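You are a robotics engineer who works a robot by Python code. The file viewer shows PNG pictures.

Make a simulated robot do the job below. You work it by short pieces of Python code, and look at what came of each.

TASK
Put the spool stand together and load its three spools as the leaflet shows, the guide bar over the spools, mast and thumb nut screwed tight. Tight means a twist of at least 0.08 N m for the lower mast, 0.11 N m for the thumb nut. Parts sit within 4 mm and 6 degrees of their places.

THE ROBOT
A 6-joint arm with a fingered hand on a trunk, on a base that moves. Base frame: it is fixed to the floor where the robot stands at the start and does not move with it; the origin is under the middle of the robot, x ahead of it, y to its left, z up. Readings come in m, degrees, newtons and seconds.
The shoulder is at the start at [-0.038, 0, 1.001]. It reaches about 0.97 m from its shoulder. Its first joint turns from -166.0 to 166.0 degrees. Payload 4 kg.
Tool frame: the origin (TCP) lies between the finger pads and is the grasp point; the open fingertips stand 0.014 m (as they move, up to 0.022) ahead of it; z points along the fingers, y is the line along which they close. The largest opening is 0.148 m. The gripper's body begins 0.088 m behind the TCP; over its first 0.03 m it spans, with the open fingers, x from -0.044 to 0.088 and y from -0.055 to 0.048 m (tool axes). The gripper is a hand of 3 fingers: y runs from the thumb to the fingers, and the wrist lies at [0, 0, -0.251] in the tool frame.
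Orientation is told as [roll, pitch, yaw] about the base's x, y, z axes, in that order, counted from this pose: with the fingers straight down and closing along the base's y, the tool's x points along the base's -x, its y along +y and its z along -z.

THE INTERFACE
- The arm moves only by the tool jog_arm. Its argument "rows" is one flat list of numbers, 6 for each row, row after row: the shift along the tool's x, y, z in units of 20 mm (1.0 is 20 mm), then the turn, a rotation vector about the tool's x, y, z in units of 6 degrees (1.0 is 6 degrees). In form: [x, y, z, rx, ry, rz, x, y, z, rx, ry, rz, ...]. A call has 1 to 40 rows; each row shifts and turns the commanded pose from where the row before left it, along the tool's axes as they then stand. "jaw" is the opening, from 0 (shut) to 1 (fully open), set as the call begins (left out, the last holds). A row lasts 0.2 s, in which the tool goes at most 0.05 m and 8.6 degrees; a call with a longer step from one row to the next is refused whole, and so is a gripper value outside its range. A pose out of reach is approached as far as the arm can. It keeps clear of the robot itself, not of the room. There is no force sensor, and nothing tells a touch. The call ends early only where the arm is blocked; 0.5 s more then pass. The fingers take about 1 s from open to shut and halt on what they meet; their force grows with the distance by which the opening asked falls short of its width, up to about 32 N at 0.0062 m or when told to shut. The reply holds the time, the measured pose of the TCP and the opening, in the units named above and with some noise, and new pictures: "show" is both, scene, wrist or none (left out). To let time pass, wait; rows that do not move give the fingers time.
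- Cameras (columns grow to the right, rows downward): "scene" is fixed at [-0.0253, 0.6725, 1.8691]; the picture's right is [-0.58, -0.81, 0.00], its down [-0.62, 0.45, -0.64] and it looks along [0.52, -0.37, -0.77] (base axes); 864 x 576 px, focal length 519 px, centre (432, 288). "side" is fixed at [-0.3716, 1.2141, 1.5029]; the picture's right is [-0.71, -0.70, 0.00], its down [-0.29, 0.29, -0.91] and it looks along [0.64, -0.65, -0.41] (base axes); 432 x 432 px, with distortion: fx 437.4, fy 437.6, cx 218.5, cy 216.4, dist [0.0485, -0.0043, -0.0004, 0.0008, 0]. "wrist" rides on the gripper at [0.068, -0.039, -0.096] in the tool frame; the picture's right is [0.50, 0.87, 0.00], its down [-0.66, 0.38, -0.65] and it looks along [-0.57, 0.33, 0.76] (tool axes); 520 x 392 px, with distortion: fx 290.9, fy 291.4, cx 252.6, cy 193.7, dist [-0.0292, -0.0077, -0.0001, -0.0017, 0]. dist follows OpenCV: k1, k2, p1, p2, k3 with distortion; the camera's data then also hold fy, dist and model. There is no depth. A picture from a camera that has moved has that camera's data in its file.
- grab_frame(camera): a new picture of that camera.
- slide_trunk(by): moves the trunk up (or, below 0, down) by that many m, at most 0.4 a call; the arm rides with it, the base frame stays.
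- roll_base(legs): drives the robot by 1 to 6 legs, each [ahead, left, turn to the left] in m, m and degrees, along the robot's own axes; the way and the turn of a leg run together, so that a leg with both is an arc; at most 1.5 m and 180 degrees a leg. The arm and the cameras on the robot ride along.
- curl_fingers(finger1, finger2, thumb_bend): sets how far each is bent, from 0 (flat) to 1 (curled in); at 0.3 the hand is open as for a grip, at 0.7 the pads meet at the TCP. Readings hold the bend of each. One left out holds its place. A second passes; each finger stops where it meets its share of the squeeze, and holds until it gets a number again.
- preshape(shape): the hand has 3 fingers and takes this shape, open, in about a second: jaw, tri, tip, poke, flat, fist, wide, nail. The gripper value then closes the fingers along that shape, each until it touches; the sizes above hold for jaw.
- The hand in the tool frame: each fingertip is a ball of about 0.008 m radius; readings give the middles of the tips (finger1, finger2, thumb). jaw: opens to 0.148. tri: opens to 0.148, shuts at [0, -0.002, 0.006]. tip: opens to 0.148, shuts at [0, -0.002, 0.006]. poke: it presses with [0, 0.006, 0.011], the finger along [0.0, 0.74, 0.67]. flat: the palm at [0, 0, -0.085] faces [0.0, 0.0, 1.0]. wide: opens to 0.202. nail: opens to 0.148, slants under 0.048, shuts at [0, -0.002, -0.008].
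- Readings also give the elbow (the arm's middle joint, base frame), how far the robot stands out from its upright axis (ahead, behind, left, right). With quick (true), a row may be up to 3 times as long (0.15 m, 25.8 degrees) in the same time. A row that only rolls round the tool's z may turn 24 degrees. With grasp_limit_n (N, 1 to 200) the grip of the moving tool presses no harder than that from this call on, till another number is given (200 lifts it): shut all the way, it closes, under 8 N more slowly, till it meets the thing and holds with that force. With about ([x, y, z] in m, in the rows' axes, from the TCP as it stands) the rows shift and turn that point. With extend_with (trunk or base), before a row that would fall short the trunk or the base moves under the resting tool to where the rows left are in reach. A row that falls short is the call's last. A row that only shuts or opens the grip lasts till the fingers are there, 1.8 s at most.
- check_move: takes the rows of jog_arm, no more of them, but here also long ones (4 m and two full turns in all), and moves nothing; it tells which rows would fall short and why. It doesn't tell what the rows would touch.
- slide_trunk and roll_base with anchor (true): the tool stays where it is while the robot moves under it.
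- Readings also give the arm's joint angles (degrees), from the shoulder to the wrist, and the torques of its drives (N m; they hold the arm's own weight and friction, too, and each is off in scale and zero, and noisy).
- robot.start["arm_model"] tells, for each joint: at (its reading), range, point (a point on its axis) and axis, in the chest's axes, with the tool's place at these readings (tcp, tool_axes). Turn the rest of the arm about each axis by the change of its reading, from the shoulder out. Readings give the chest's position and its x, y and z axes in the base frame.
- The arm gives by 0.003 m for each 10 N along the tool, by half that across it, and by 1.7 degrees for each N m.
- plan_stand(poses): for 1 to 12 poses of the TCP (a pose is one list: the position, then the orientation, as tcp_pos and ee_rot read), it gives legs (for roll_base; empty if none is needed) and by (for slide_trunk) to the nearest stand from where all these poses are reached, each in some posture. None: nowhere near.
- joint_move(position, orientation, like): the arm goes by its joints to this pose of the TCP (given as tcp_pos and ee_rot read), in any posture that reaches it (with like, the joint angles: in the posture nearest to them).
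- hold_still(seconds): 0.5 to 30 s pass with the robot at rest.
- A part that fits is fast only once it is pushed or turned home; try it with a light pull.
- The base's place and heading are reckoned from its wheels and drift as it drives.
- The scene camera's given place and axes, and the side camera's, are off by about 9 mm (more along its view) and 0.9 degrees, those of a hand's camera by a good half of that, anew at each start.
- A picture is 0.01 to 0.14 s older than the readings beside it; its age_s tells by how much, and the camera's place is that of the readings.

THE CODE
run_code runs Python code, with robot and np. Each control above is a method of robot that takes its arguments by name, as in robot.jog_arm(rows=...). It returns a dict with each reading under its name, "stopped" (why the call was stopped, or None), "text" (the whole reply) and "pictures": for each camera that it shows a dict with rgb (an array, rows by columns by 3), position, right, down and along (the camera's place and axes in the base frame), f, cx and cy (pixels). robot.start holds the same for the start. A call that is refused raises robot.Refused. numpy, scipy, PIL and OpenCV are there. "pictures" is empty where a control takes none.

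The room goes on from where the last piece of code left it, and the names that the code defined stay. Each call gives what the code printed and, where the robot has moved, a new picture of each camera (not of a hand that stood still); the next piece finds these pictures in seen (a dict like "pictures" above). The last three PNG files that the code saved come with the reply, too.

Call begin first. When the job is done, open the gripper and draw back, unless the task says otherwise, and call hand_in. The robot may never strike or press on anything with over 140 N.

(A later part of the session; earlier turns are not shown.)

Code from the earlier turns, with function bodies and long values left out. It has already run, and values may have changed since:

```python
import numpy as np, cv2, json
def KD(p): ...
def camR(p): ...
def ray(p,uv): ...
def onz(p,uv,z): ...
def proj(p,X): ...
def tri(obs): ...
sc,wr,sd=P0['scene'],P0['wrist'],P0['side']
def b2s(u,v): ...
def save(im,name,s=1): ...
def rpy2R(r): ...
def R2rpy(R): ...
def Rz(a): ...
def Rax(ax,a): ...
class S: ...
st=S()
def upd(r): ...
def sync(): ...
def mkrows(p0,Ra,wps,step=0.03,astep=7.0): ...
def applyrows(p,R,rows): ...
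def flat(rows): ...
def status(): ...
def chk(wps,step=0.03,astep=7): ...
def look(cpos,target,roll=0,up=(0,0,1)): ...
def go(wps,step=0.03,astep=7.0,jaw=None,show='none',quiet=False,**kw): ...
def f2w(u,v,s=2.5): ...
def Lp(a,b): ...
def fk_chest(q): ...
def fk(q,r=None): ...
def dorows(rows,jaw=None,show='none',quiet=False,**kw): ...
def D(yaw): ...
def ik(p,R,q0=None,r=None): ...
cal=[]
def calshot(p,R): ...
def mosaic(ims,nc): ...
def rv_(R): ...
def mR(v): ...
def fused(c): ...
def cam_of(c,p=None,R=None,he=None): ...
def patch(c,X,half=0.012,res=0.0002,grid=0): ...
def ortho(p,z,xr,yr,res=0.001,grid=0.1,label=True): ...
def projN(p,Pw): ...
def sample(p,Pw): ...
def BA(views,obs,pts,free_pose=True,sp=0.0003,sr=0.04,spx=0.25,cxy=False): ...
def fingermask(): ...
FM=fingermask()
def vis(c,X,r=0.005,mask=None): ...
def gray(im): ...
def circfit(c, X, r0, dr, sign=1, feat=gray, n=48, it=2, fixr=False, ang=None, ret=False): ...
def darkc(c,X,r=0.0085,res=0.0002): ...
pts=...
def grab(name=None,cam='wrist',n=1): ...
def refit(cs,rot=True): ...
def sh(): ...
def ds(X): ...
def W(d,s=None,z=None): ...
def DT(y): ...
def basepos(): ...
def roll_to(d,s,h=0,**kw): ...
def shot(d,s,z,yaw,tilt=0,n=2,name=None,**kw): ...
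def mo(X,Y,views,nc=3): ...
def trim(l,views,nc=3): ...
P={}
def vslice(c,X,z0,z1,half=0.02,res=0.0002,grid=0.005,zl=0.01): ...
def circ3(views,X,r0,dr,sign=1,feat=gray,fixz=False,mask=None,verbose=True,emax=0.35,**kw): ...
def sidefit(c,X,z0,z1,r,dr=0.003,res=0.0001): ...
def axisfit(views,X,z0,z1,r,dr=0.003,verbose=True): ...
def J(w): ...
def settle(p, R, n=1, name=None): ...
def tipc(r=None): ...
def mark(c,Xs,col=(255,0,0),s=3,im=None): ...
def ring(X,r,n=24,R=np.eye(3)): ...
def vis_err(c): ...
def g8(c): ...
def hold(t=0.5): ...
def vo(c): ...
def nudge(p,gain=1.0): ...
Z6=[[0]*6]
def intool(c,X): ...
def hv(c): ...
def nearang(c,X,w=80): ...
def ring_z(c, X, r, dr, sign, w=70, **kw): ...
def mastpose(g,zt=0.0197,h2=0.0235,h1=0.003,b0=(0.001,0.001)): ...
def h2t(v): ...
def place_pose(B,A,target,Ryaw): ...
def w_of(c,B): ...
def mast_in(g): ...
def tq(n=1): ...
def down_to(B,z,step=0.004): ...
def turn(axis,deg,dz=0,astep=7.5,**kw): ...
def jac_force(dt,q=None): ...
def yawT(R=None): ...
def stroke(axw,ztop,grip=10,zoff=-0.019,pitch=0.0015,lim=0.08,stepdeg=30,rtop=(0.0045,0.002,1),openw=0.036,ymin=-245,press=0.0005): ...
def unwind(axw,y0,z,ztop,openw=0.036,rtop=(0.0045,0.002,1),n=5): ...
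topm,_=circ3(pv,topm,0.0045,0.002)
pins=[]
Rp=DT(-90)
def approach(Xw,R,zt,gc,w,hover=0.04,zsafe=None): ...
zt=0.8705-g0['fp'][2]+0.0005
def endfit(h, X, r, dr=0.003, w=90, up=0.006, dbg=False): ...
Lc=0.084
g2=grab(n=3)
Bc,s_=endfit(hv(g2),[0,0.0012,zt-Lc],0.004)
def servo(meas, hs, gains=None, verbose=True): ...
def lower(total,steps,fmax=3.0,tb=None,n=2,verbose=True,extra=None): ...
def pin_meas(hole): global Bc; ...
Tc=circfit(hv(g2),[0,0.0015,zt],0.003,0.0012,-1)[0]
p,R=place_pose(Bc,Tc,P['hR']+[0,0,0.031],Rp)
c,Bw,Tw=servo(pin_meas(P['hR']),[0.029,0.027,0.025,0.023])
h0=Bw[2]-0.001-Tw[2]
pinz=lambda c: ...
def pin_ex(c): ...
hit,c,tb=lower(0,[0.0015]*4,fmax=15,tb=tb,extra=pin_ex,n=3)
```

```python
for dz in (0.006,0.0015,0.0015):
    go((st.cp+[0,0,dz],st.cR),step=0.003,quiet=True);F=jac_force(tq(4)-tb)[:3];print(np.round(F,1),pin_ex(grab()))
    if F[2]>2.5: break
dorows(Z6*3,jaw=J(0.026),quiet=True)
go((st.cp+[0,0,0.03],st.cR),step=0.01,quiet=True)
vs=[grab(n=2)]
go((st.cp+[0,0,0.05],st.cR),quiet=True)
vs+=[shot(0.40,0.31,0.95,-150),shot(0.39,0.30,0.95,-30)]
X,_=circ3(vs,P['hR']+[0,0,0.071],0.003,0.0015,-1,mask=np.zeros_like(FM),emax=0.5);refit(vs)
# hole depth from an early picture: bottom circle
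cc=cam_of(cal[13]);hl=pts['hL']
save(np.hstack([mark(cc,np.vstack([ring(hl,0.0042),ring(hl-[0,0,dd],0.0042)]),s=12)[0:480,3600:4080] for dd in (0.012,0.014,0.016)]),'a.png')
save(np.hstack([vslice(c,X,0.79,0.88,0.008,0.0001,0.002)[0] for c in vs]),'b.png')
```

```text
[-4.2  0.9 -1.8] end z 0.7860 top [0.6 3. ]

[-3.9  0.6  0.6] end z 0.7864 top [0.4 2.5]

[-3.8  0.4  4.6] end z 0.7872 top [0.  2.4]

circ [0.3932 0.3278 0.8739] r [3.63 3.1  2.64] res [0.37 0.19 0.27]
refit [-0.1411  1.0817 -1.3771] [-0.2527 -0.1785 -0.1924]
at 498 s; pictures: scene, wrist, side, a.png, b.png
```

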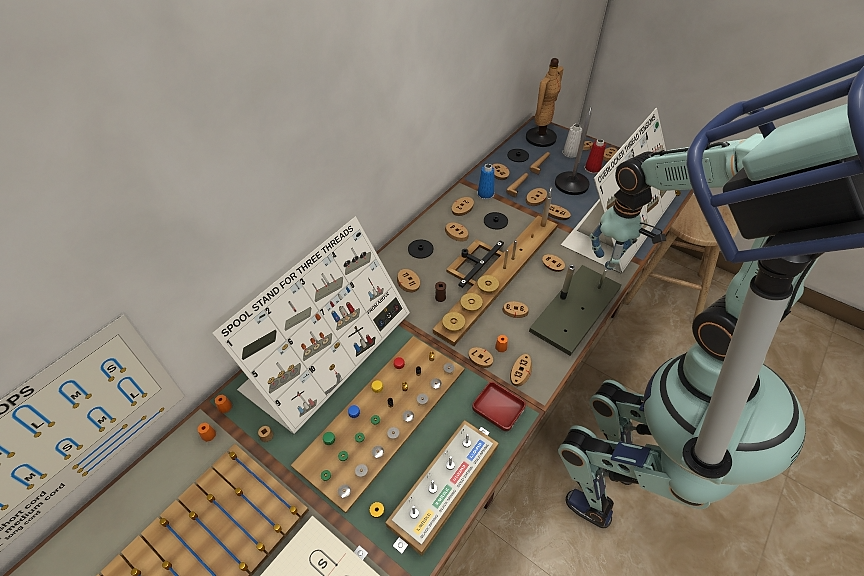

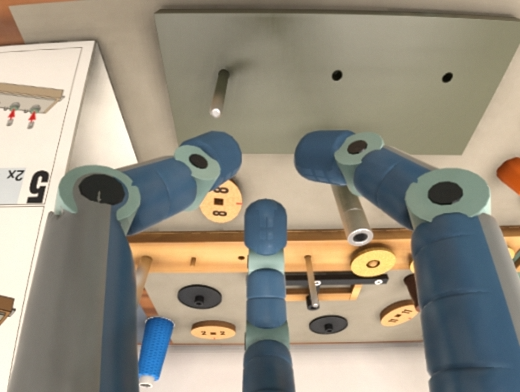

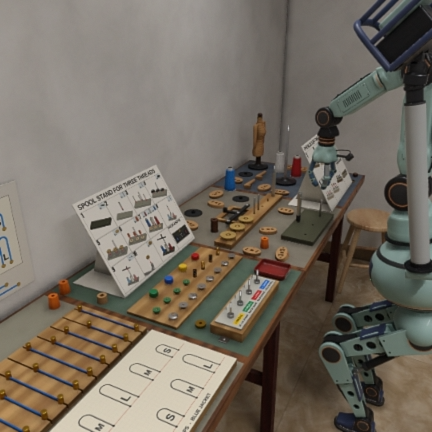

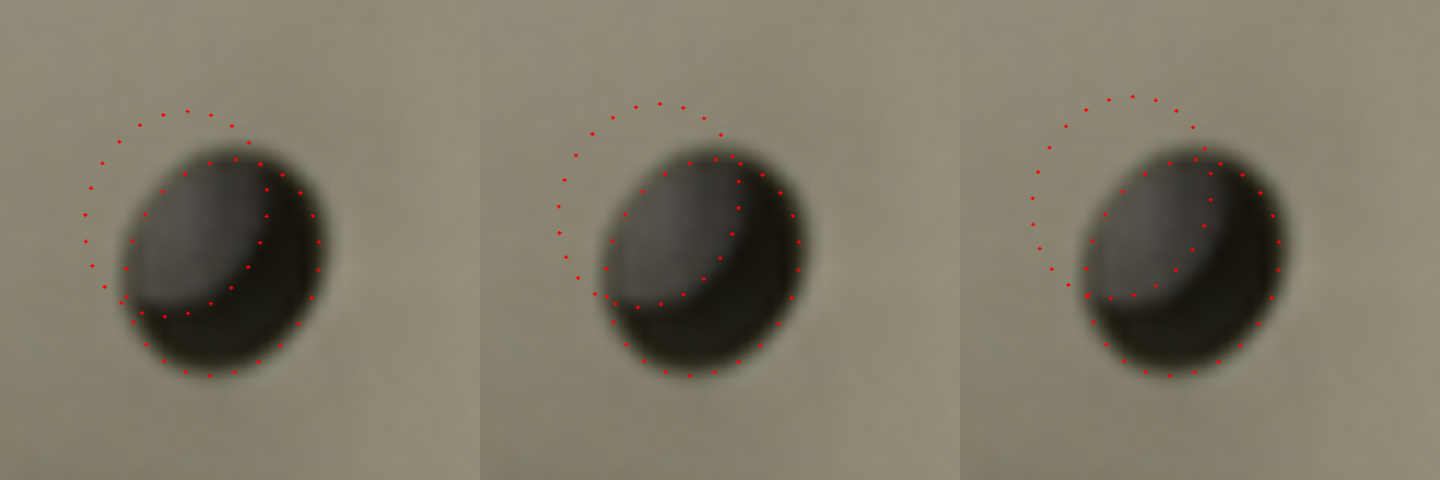

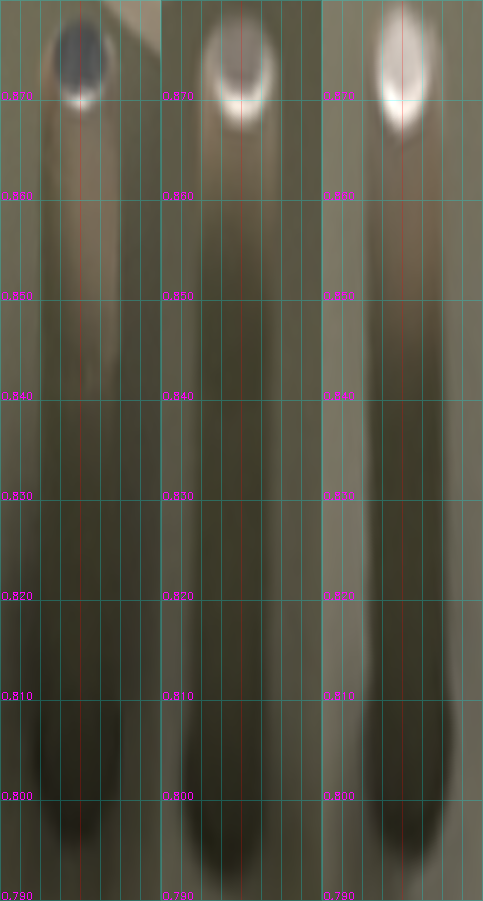

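```python
def pick_pin(X):
    global zt,Bc,Tc
    c=approach(X,Rp,0.865,[0,0.0015,0],0.026,zsafe=0.96)
    dorows(Z6*3,jaw=0.0,grasp_limit_n=14,quiet=True);g0=grab(n=2);zt=0.8705-g0['fp'][2]+0.0005
    print('grip',st.r['opening'],tipc(),zt)
    go((st.cp+[0,0,0.03],st.cR),step=0.004,quiet=True)
    go((np.r_[st.cp[:2],1.02],st.cR),quiet=True)
def hover_pin(hole,via):
    global Bc,Tc
    go([(via,Rp),(np.r_[hole[:2],1.02],Rp),(np.r_[hole[:2],0.8011+0.085-zt+0.032]-Rp@[0,0.001,0],Rp)],quiet=True);hold();g2=grab(n=3)
    Bc,s_=endfit(hv(g2),[0,0.0012,zt-Lc],0.004,dr=0.004);Tc=circfit(hv(g2),[0,0.0018,zt],0.003,0.0012,-1)[0];print(Bc,Tc,s_)
    p,R=place_pose(Bc,Tc,hole+[0,0,0.031],Rp);go((p,R),quiet=True);hold()
    c,Bw,Tw=servo(pin_meas(hole),[0.029,0.027,0.025,0.023])
    save(mark(hv(c),ring(Bc,0.004,12),s=8)[400:1800,1750:2500],'a.png',0.6)
    return Bw[2]-0.001-Tw[2]
pick_pin(pins[0]);h0=hover_pin(P['hL'],W(0.52,0.145,1.02))
```

```text
approach err [-0.68  0.27  1.69]
grip 0.0045 (array([0.0007, 0.0006, 0.0047]), np.float64(0.00915880894925969)) 0.0045856991663796864
[ 0.0008  0.0002 -0.0794] [0.0003 0.0015 0.0046] 33.243637
diff [ -0.43  -1.38 -31.96] | diff [  0.15  -0.57 -28.94] | diff [ -0.08   0.8  -27.11] | diff [  0.67  -0.28 -24.94] | final diff [ -0.18   0.25 -23.32]
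at 516 s; pictures: scene, wrist, side, a.png
```

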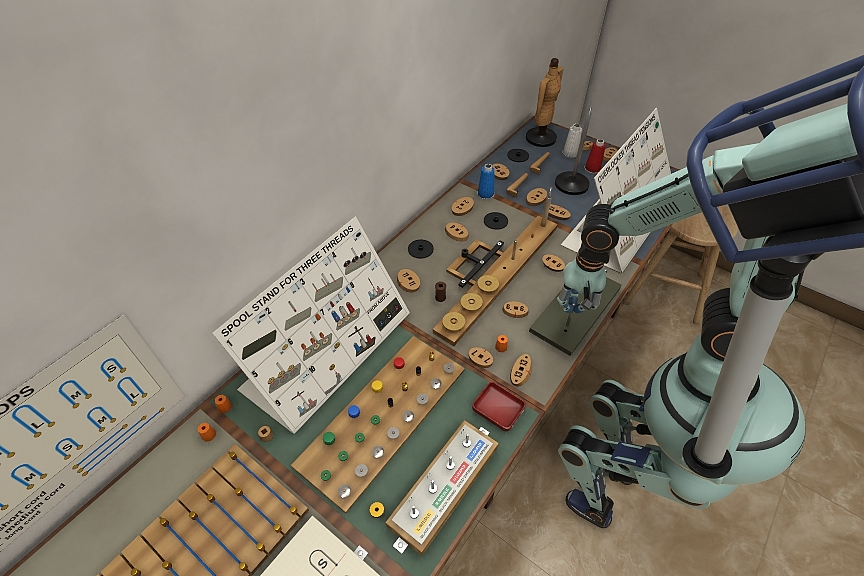

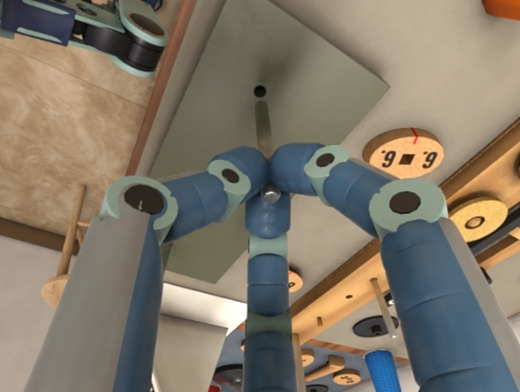

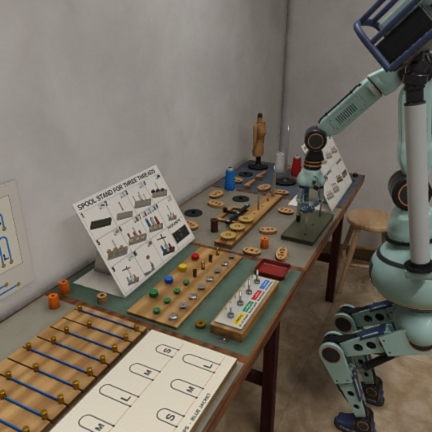

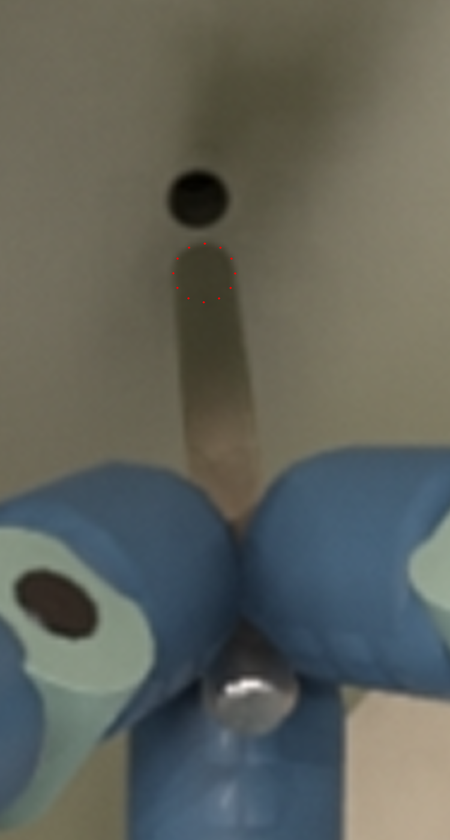

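```python
def insert_pin(h0):
    go((st.cp-[0,0,h0-0.004],st.cR),step=0.004,quiet=True)
    hit,c,tb=lower(0,[0.002,0.002,0.002,0.0015,0.0015],extra=pinz,fmax=4)
    if hit: print('did not enter');return False
    hit,c,tb=lower(0,[0.002]*5+[0.0015]*8,fmax=15,tb=tb,extra=pin_ex,n=2)
    if not hit: return False
    go((st.cp+[0,0,0.006],st.cR),step=0.003,quiet=True);print('rest force',np.round(jac_force(tq(3)-tb)[:3],1))
    dorows(Z6*3,jaw=J(0.026),quiet=True)
    go((st.cp+[0,0,0.03],st.cR),step=0.01,quiet=True)
    return True
print(insert_pin(h0))
```

```text
2.0/2.0 [-0.9 -0.8  1.1] end z 0.8022 | 4.0/4.5 [-0.4 -0.5  0.7] end z 0.7996 | 6.0/6.5 [-1.7 -1.2  0.8] end z 0.7977 | 7.5/7.1 [-0.8 -1.1 -0.6] end z 0.7971 | 9.0/8.4 [-1.6 -1.  -1.7] end z 0.7957 | 
2.0/1.6 [-1.6 -0.3 -1.7] end z 0.7941 top [0.2 1.5]
 | 4.0/3.1 [-1.7 -0.7 -3.7] end z 0.7926 top [0.3 1.7]
 | 6.0/4.1 [-0.5 -1.3 -6. ] end z 0.7916 top [0.5 1.7]
 | 8.0/5.2 [-2.2 -1.5 -7.8] end z 0.7905 top [0.7 1.9]
 | 10.0/8.8 [-1.8 -1.2 -7.3] end z 0.7869 top [0.6 1.7]
 | 11.5/9.5 [-2.4 -0.6 -7.6] end z 0.7862 top [0.8 1.8]
 | 13.0/9.9 [ -1.8  -1.1 -10.8] end z 0.7858 top [1. 2.]
 | 14.5/10.3 [ -2.2  -1.1 -13.4] end z 0.7854 top [1.3 2.3]
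 | 16.0/10.8 [ -2.9  -1.2 -16.2] end z 0.7849 top [1.5 2.3]
 | CONTACT
rest force [-1.  -1.  -4.4]
True
at 542 s; pictures: scene, wrist, side
```

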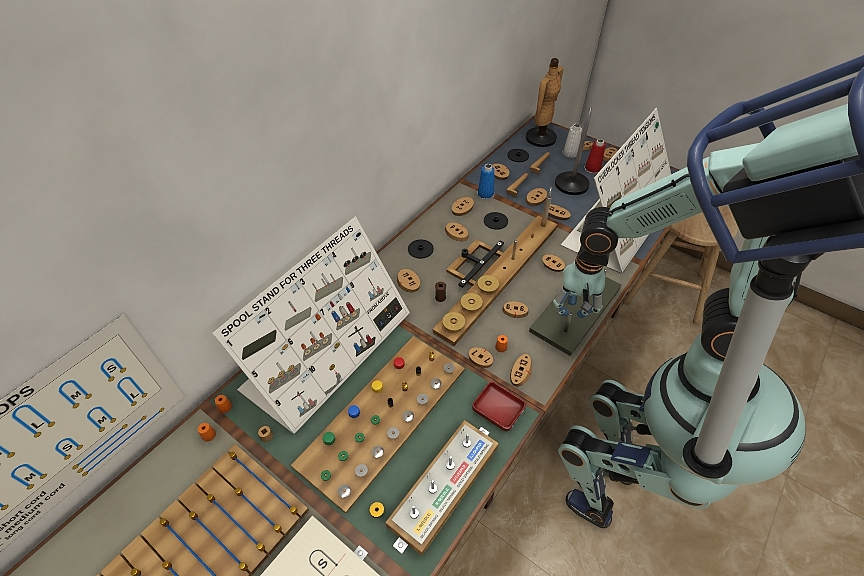

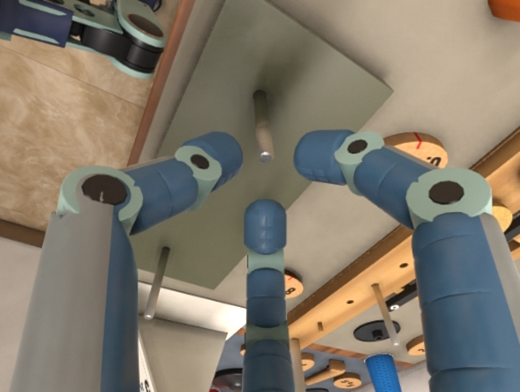

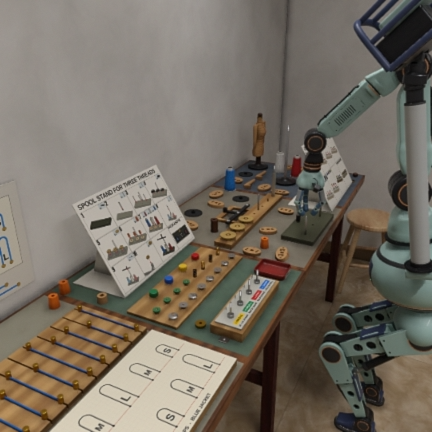

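```python
pick_pin(pins[1]);h0=hover_pin(P['hM'],W(0.52,0.237,1.03))
```

```text
approach err [-0.56  0.15  0.8 ]
grip 0.0042 (array([0.001 , 0.0014, 0.0052]), np.float64(0.008810658960455336)) 0.0054470494126332425
[ 0.0009  0.0008 -0.0786] [0.0001 0.0024 0.0054] 29.179003
diff [  0.81   0.47 -31.07] | diff [  0.36  -0.29 -28.83] | diff [ -0.85  -0.27 -27.21] | diff [  0.56  -0.16 -24.81] | final diff [ -0.61  -0.97 -22.74]
at 562 s; pictures: scene, wrist, side, a.png
```

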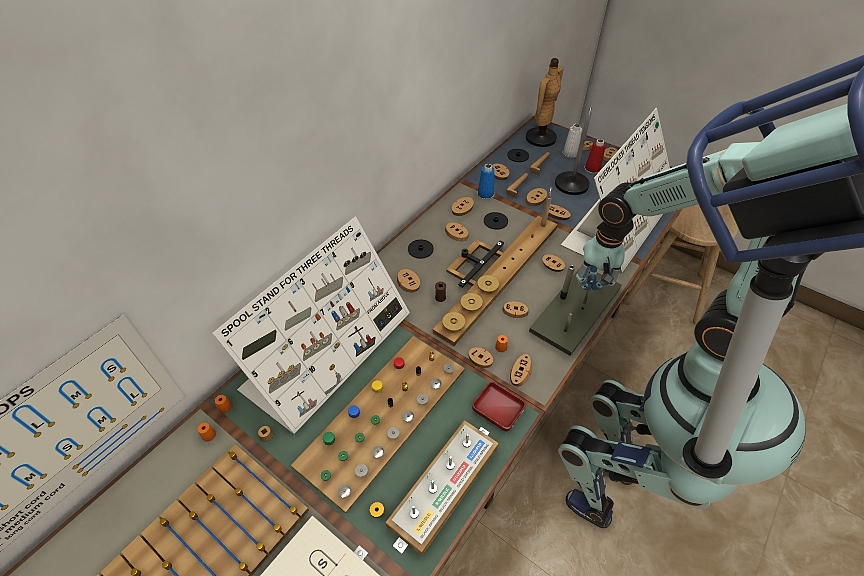

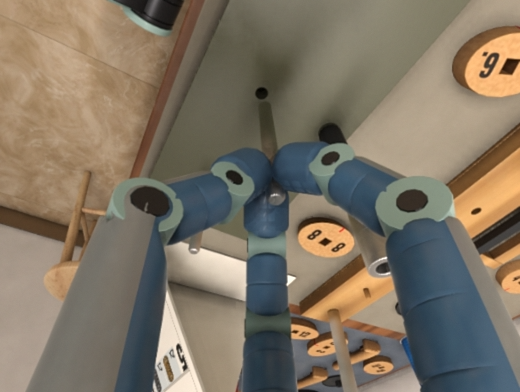

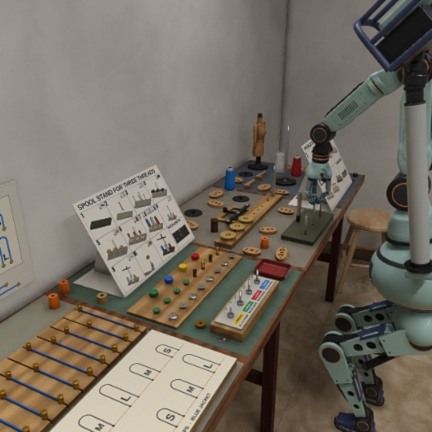

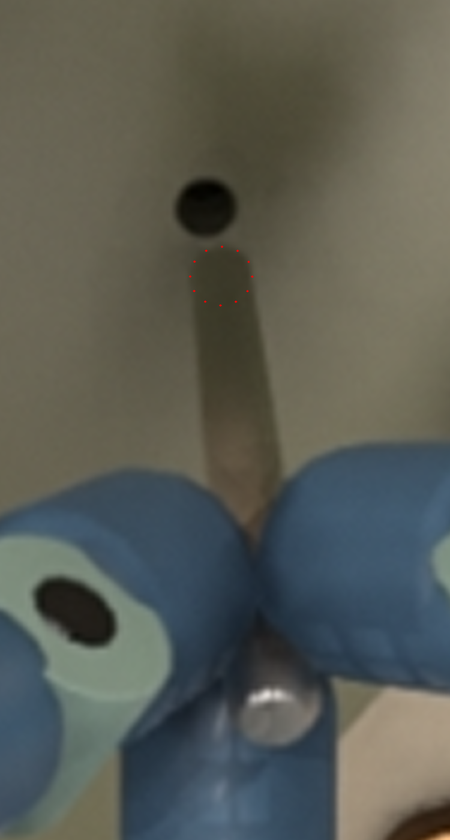

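```python
c,Bw,Tw=servo(pin_meas(P['hM']),[0.025,0.023,0.022]);print(Bc)
ok=insert_pin(Bw[2]-0.001-Tw[2]);print(ok)
if ok:
    go((np.r_[st.cp[:2],0.96],st.cR),quiet=True);dorows(Z6*3,jaw=1,quiet=True)
    pv=[shot(0.40,0.2,0.96,-110),shot(0.42,0.235,0.96,-200),shot(0.40,0.235,0.96,-70),shot(0.385,0.235,0.95,-30),shot(0.40,0.28,0.96,40)]
    refit(pv);PT={}
    for k in ('hL','hM','hR'): PT[k],_=circ3(pv,P[k]+[0,0,0.0725],0.003,0.0015,-1,emax=0.5)
    save(np.hstack([vslice(c,PT[k],0.79,0.885,0.008,0.0001,0.002)[0] for k in PT for c in pv[1:4]]),'b.png')
```

```text
diff [ -0.6   -0.98 -22.74] | diff [ -0.15  -0.5  -25.13] | diff [ -0.29  -0.42 -22.96] | final diff [  0.04   0.02 -22.32]
[ 0.0001  0.0015 -0.0786]
2.0/2.0 [ 0.4 -0.9  0.6] end z 0.8024 | 4.0/4.0 [-0.  -0.5 -0.5] end z 0.8004 | 6.0/5.8 [-0.4 -0.8 -0.4] end z 0.7986 | 7.5/6.8 [ 0.   0.  -0.3] end z 0.7976 | 9.0/8.3 [ 0.5 -0.6 -2. ] end z 0.7961 | 
2.0/1.5 [-0.9 -1.1 -3.3] end z 0.7946 top [0.4 2.8]
 | 4.0/4.0 [-0.9 -0.5 -2.5] end z 0.7922 top [0.2 2.7]
 | 6.0/5.0 [-1.7 -1.3 -5.4] end z 0.7911 top [0.6 2.9]
 | 8.0/6.1 [-1.5 -1.  -6.4] end z 0.7901 top [0.7 3.1]
 | 10.0/7.0 [-2.1 -0.8 -8.5] end z 0.7891 top [0.8 2. ]
 | 11.5/9.5 [-1.5 -0.2 -7.2] end z 0.7867 top [0.8 3.2]
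 | 13.0/11.0 [-1.6 -0.6 -6.8] end z 0.7851 top [0.9 3.2]
 | 14.5/11.3 [ -1.8  -0.3 -11.3] end z 0.7848 top [1.5 2. ]
 | 16.0/11.6 [ -1.5  -1.1 -13.7] end z 0.7845 top [1.2 2.1]
 | 17.5/12.3 [ -2.1  -0.1 -15.8] end z 0.7839 top [2.9 2.1]
 | CONTACT
rest force [-2.5 -0.3 -1.2]
True
refit [ 0.0199  0.3687 -0.2418] [-0.0222 -0.031   0.0608]
circ [0.3958 0.1452 0.8726] r [2.75 2.97 2.5 ] res [0.36 0.52 0.68]
circ [0.3951 0.2355 0.8726] r [2.82 3.14 2.51 2.83 2.75] res [0.87 0.73 0.55 0.93 0.11]
circ [0.394  0.3282 0.8725] r [3.21 2.87 2.62 2.99 2.36] res [0.12 0.37 0.88 0.74 0.16]
at 611 s; pictures: scene, wrist, side, b.png
```

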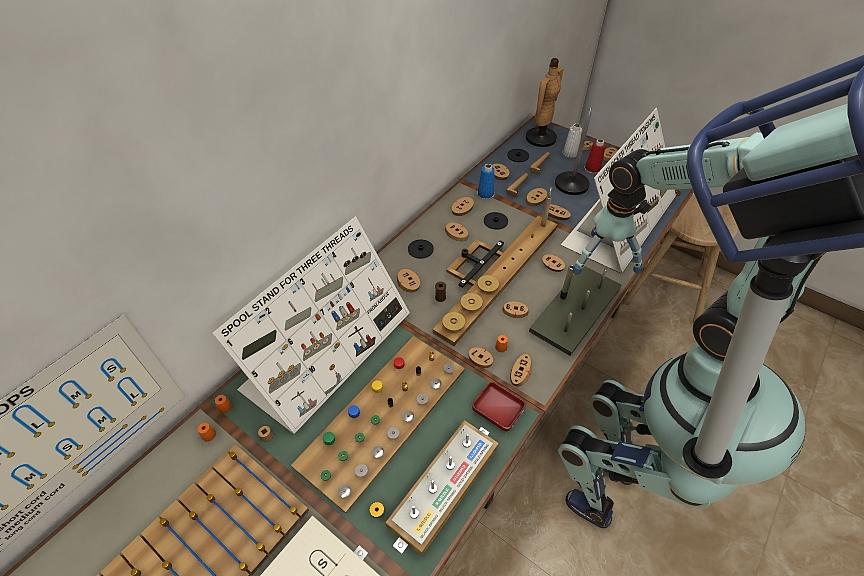

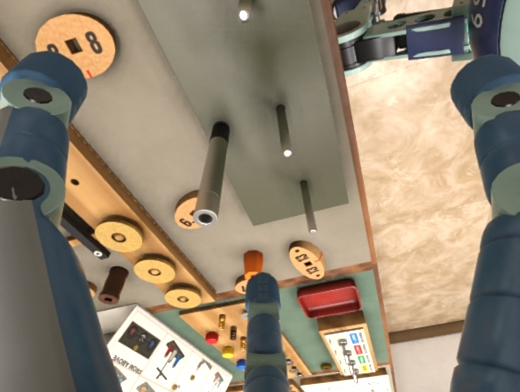

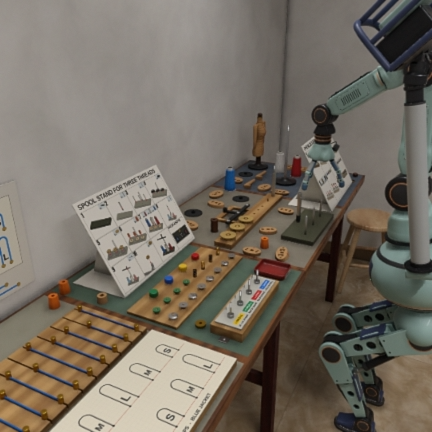

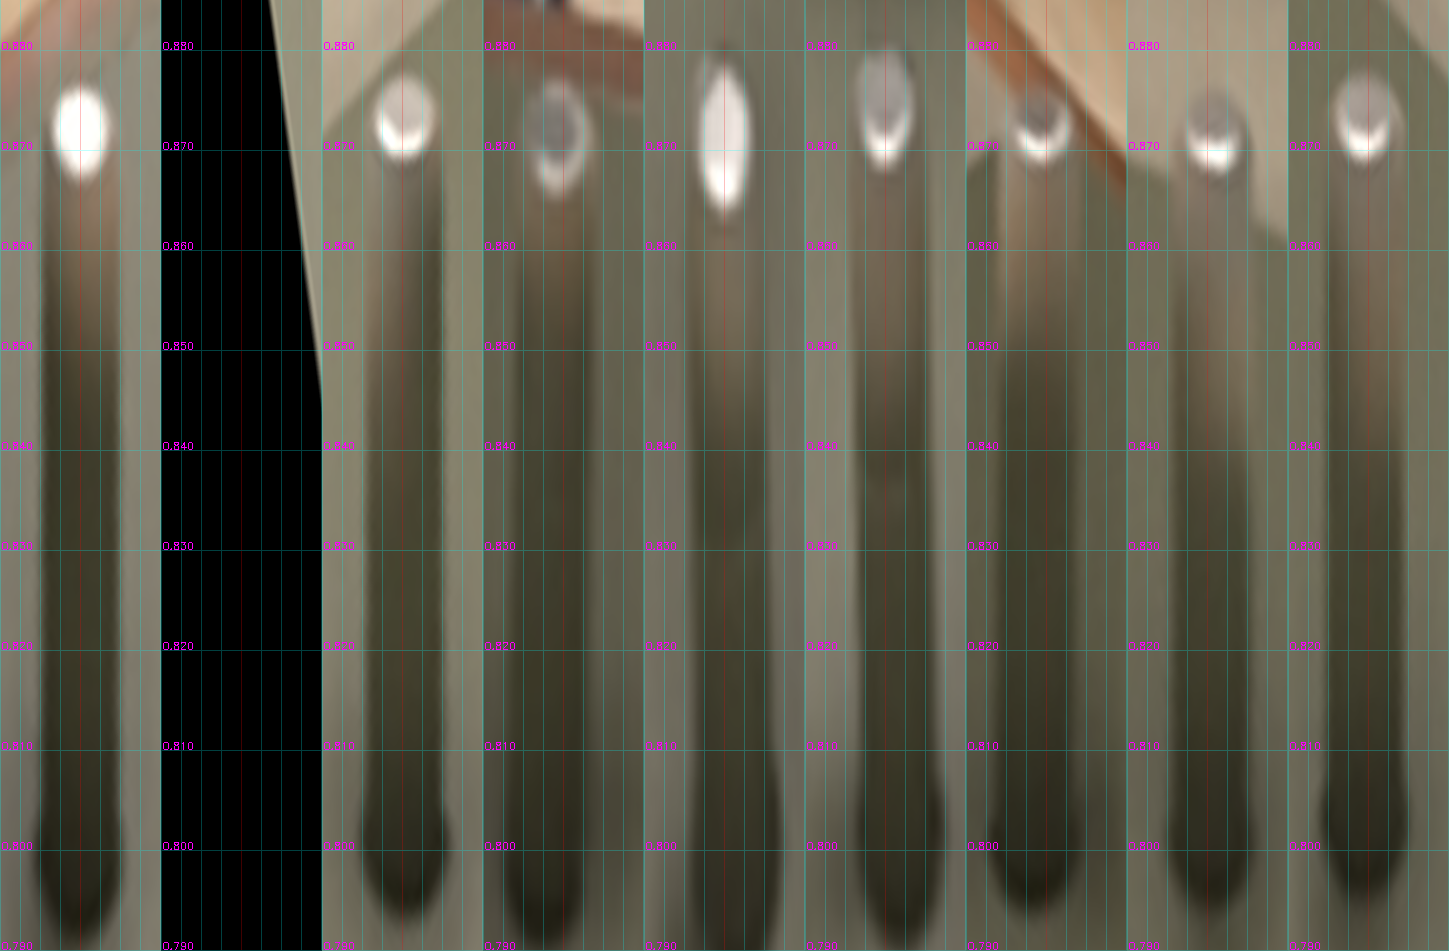

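```python
PTd={k:ds(v) for k,v in PT.items()};HD={k:ds(P[k]) for k in PT};MT=ds(topm)
go((W(0.45,0.23,1.06),DT(-30)),quiet=True,astep=8)
roll_to(0.225,0.25)
dv=[shot(0.66,0.22,0.98,-30),shot(0.76,0.33,0.90,-70),shot(0.76,0.40,0.89,-20),shot(0.80,0.18,0.90,-30),shot(0.82,0.22,0.90,10)]
refit(dv)
save(mosaic([c['rgb'][::-1,::-1] for c in dv],3),'a.png')
```

```text
base (array([0.2239, 0.2509]), np.float64(-0.6121901903686044)) None ['robot x, y, heading: [0.2866, -0.1759, 16.1]', 'stands out: [0.417, 0.315, 0.344, 0.26]']
refit [-0.8609  0.6218  0.1462] [-0.0954  0.1097  0.0219]
at 623 s; pictures: scene, wrist, side, a.png
```

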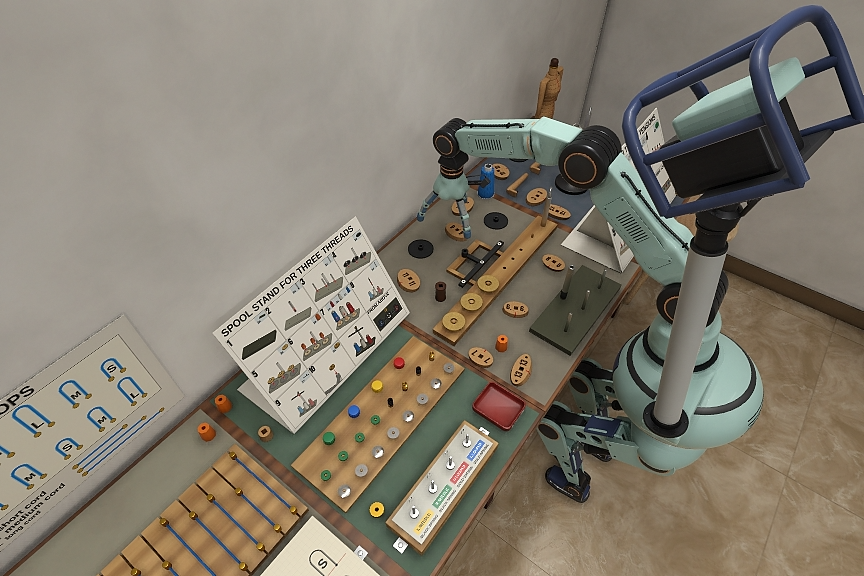

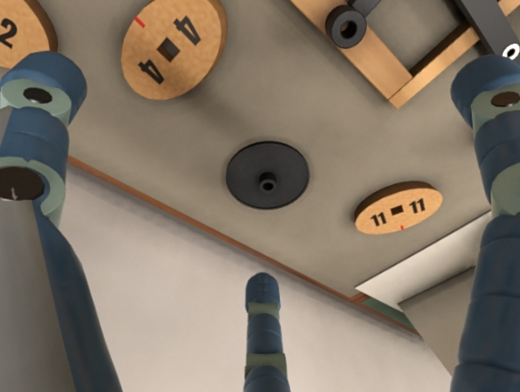

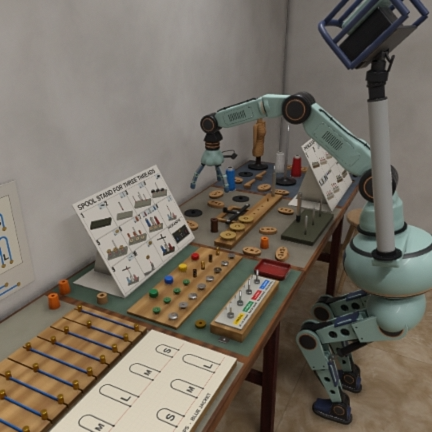

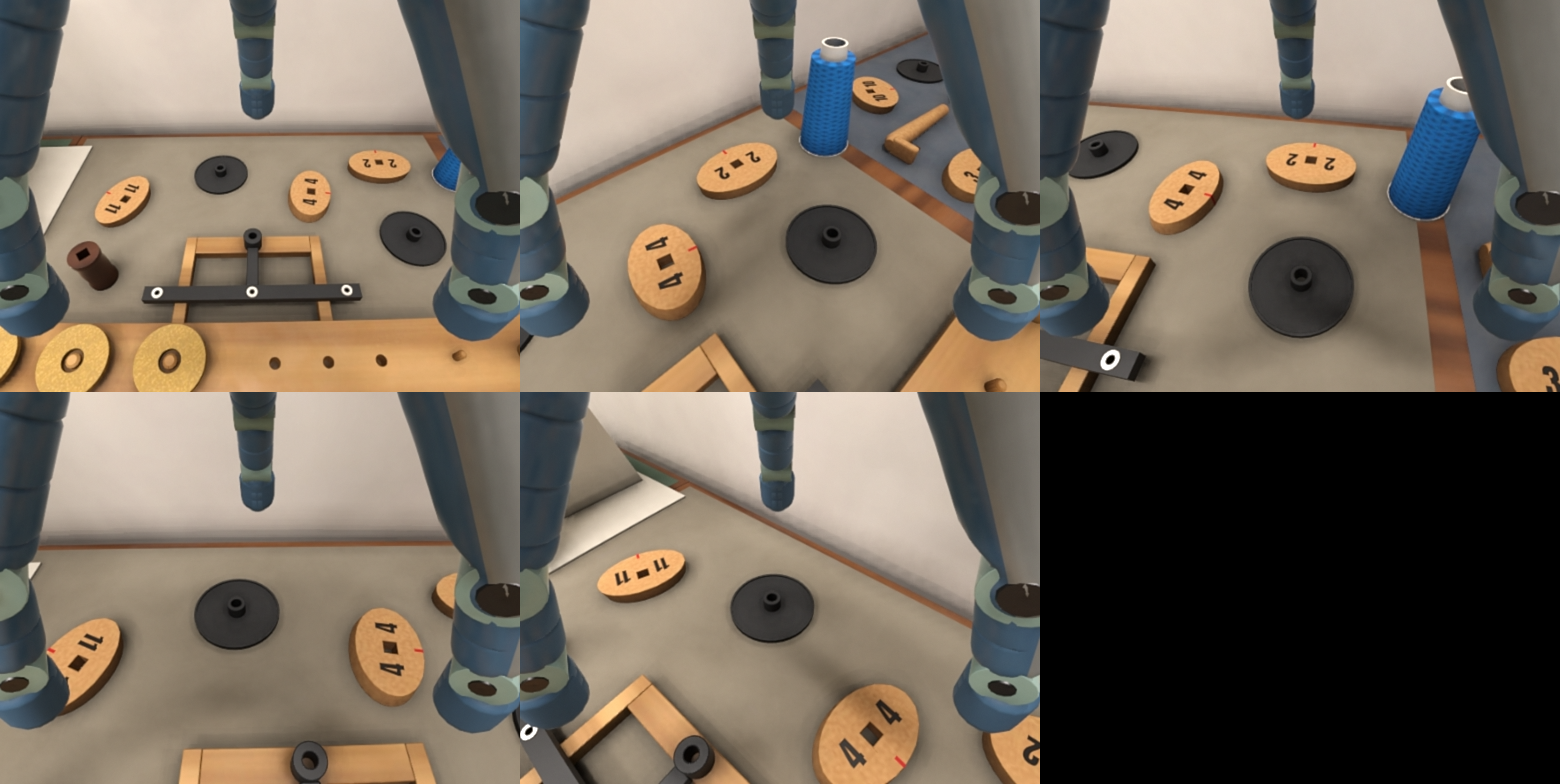

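```python
D2,_=circ3(dv,P['dish2']+[0,0,0.005],0.0045,0.003)
D1,_=circ3(dv,P['dish1']+[0,0,0.008],0.0045,0.003)
D2r,r2=circ3(dv,np.r_[D2[:2],0.783],0.036,0.005)
D1r,r1=circ3(dv,np.r_[D1[:2],0.783],0.036,0.005)
print('back edge',[ds(onz(*mo(x,y,dv),0.779)) for x,y in [(250,543),(100,545),(1200,113)]])
def gain(im,g=2.5): return np.clip(im.astype(float)*g,0,255).astype('u1')
save(gain(np.hstack([vslice(c,D2,0.74,0.83,0.04,0.0001,0.005,0.005)[0] for c in dv[1:3]]),2),'a.png')
save(gain(dv[2]['rgb'][::-1,::-1][225:345,200:320],3),'b.png',8)
# wall: corner line and skirting from the fixed cameras
print('wall corner',ds(tri([(sc,(600,42)),(sd,(283,95))])[0]))
```

```text
circ [0.7747 0.3986 0.794 ] r [4.42 4.63 4.76] res [0.23 0.33 0.12]
circ [0.8793 0.1594 0.7959] r [4.32 4.48 4.46] res [0.62 0.17 0.55]
circ [0.7746 0.3987 0.7834] r [38.7  38.46] res [0.01 0.01]
circ [0.8795 0.159  0.7846] r [38.49 38.53] res [0.33 0.33]
back edge [array([0.9783, 0.1673, 0.779 ]), array([ 0.9748, -0.003 ,  0.779 ]), array([0.973 , 0.2328, 0.779 ])]
wall corner [0.7316 0.8458 1.1679]
at 623 s; pictures: a.png, b.png
```

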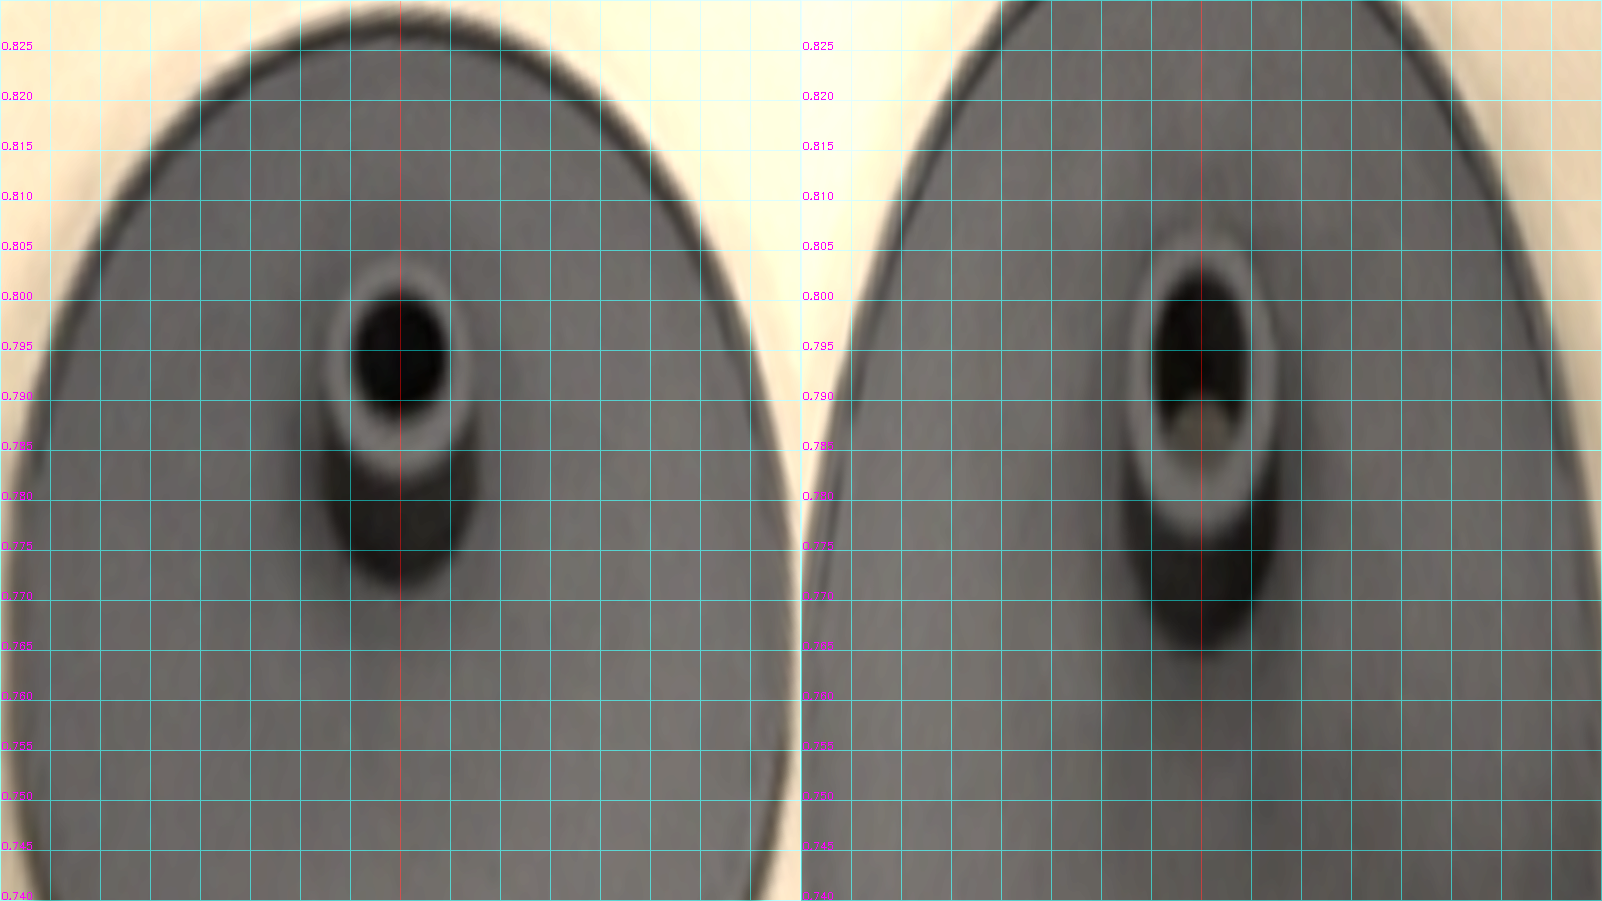

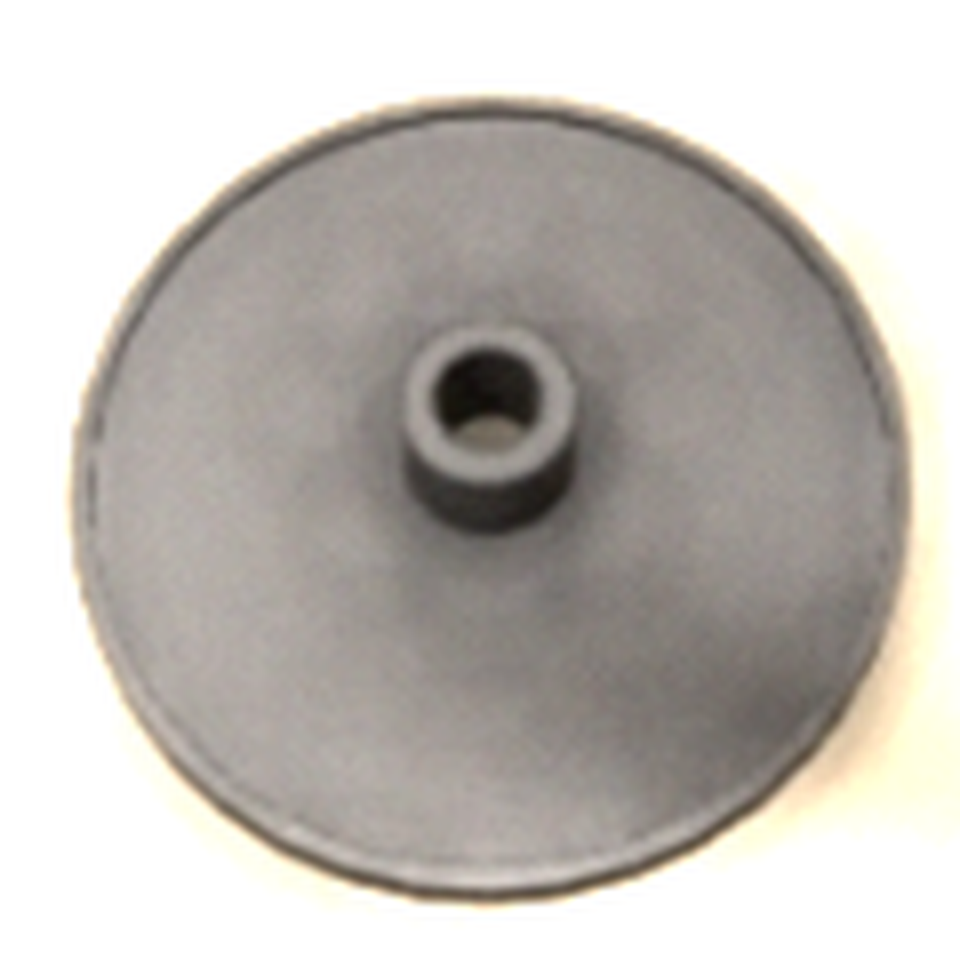

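```python
D2[2]=0.7945
c=approach(D2,Rp,0.803,[0,0.002,0],0.036,zsafe=0.93)
Y,r_,e_=circfit(c,D2,0.0047,0.003);print('hub in tool',intool(c,Y)*1e3,r_)
tz=lambda c:'tcp z %.4f'%c['fp'][2]+str(np.round(np.array(st.r['fingertips'])[:,2]*1e3,1))+'\n'
hit,c,tb=lower(0,[0.002,0.002]+[0.001]*8,fmax=2.0,extra=tz,n=3)
save(c['rgb'][80:290,160:370].copy(),'a.png',4)
```

```text
approach err [ 0.35 -0.32  0.03]
hub in tool [0.6969 1.9943 8.538 ] 0.004632551078963478
2.0/1.7 [ 0.7  0.2 -0.5] tcp z 0.8017[6.  4.9 5.8]
 | 4.0/3.5 [ 0.9 -0.1 -0.2] tcp z 0.7999[6.  4.9 5.8]
 | 5.0/4.7 [ 1.   0.  -0.4] tcp z 0.7987[6.  4.9 5.8]
 | 6.0/4.8 [ 1.4 -0.1 -2.6] tcp z 0.7986[6.  4.9 6.1]
 | CONTACT
at 639 s; pictures: scene, wrist, side, a.png
```

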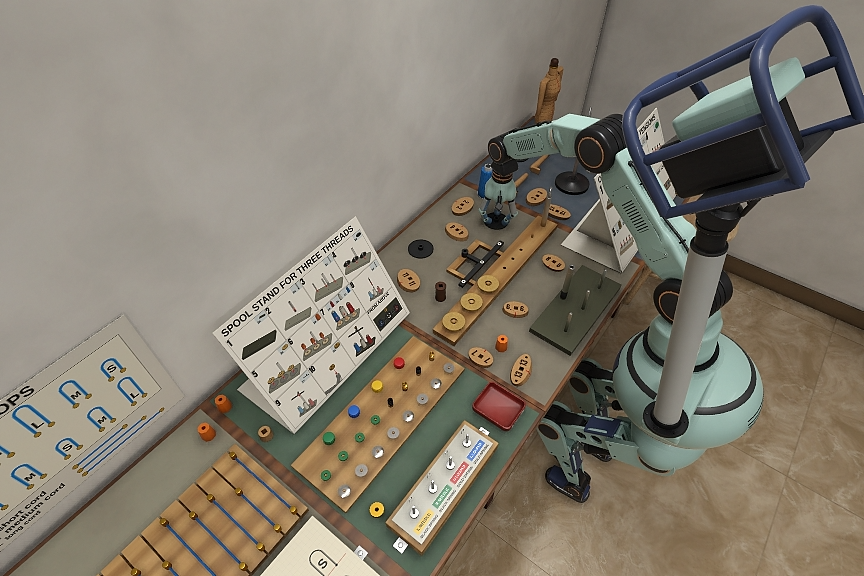

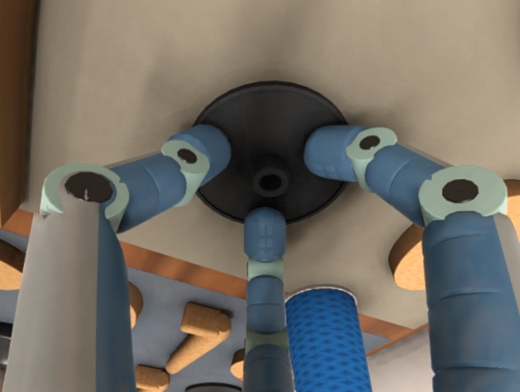

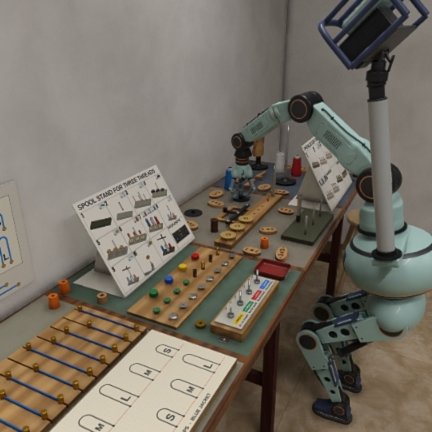

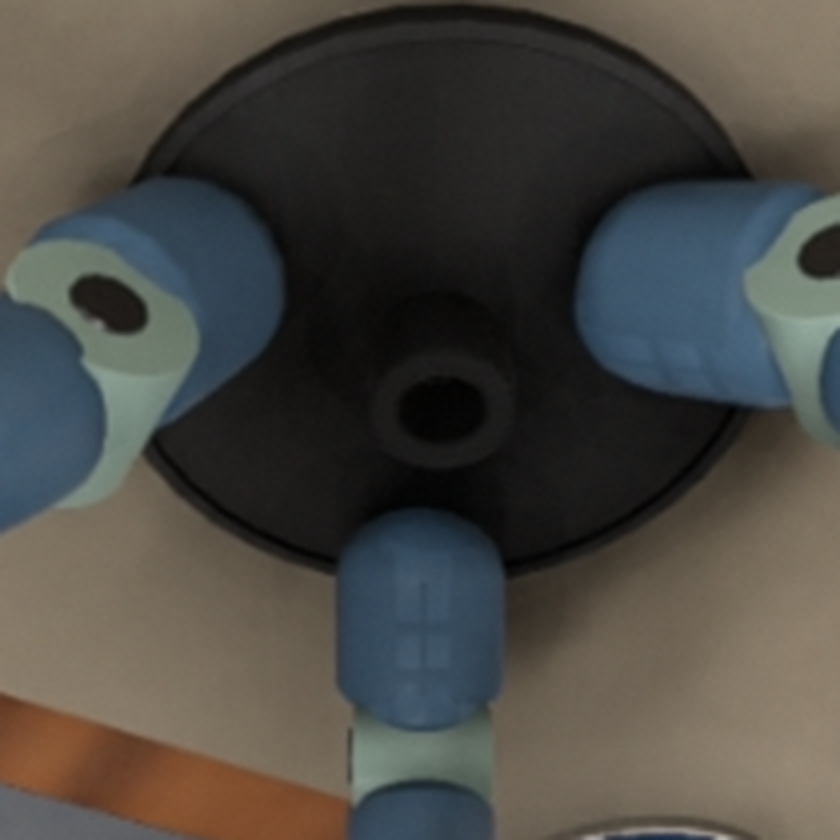

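```python
go((st.cp+[0,0,0.0008],st.cR),quiet=True)
dorows(Z6*3,jaw=0.0,grasp_limit_n=10);print(tipc());g0=grab(n=3)
go((st.cp+[0,0,0.015],st.cR),step=0.003);hold(1);print(tipc());g1=grab(n=3)
save(gain(np.hstack([x['rgb'][60:270,160:370] for x in (g0,g1)]),1.6),'a.png',4)
```

```text
t 641.8 p [ 0.8546 -0.1592  0.7975] rpy [0.2, 0.0, -73.3] err mm [-0.1  0.4 -0.3] deg [ 0.06 -0.19 -0.01] open 0.0128 q [14.2, 36.9, 0.0, 78.6, 3.5, 53.3, -16.7] stop None
(array([-0.0014,  0.001 ,  0.005 ]), np.float64(0.013907204639368863))
t 643.3 p [ 0.8537 -0.1602  0.8138] rpy [0.3, 0.0, -73.3] err mm [-1.  -0.6  1. ] deg [ 0.09 -0.29 -0.01] open 0.0135 q [14.2, 35.6, 0.0, 78.2, 3.5, 55.0, -16.6] stop None
(array([-0.0017,  0.0008,  0.0052]), np.float64(0.013771110750505054))
at 644 s; pictures: scene, wrist, side, a.png
```

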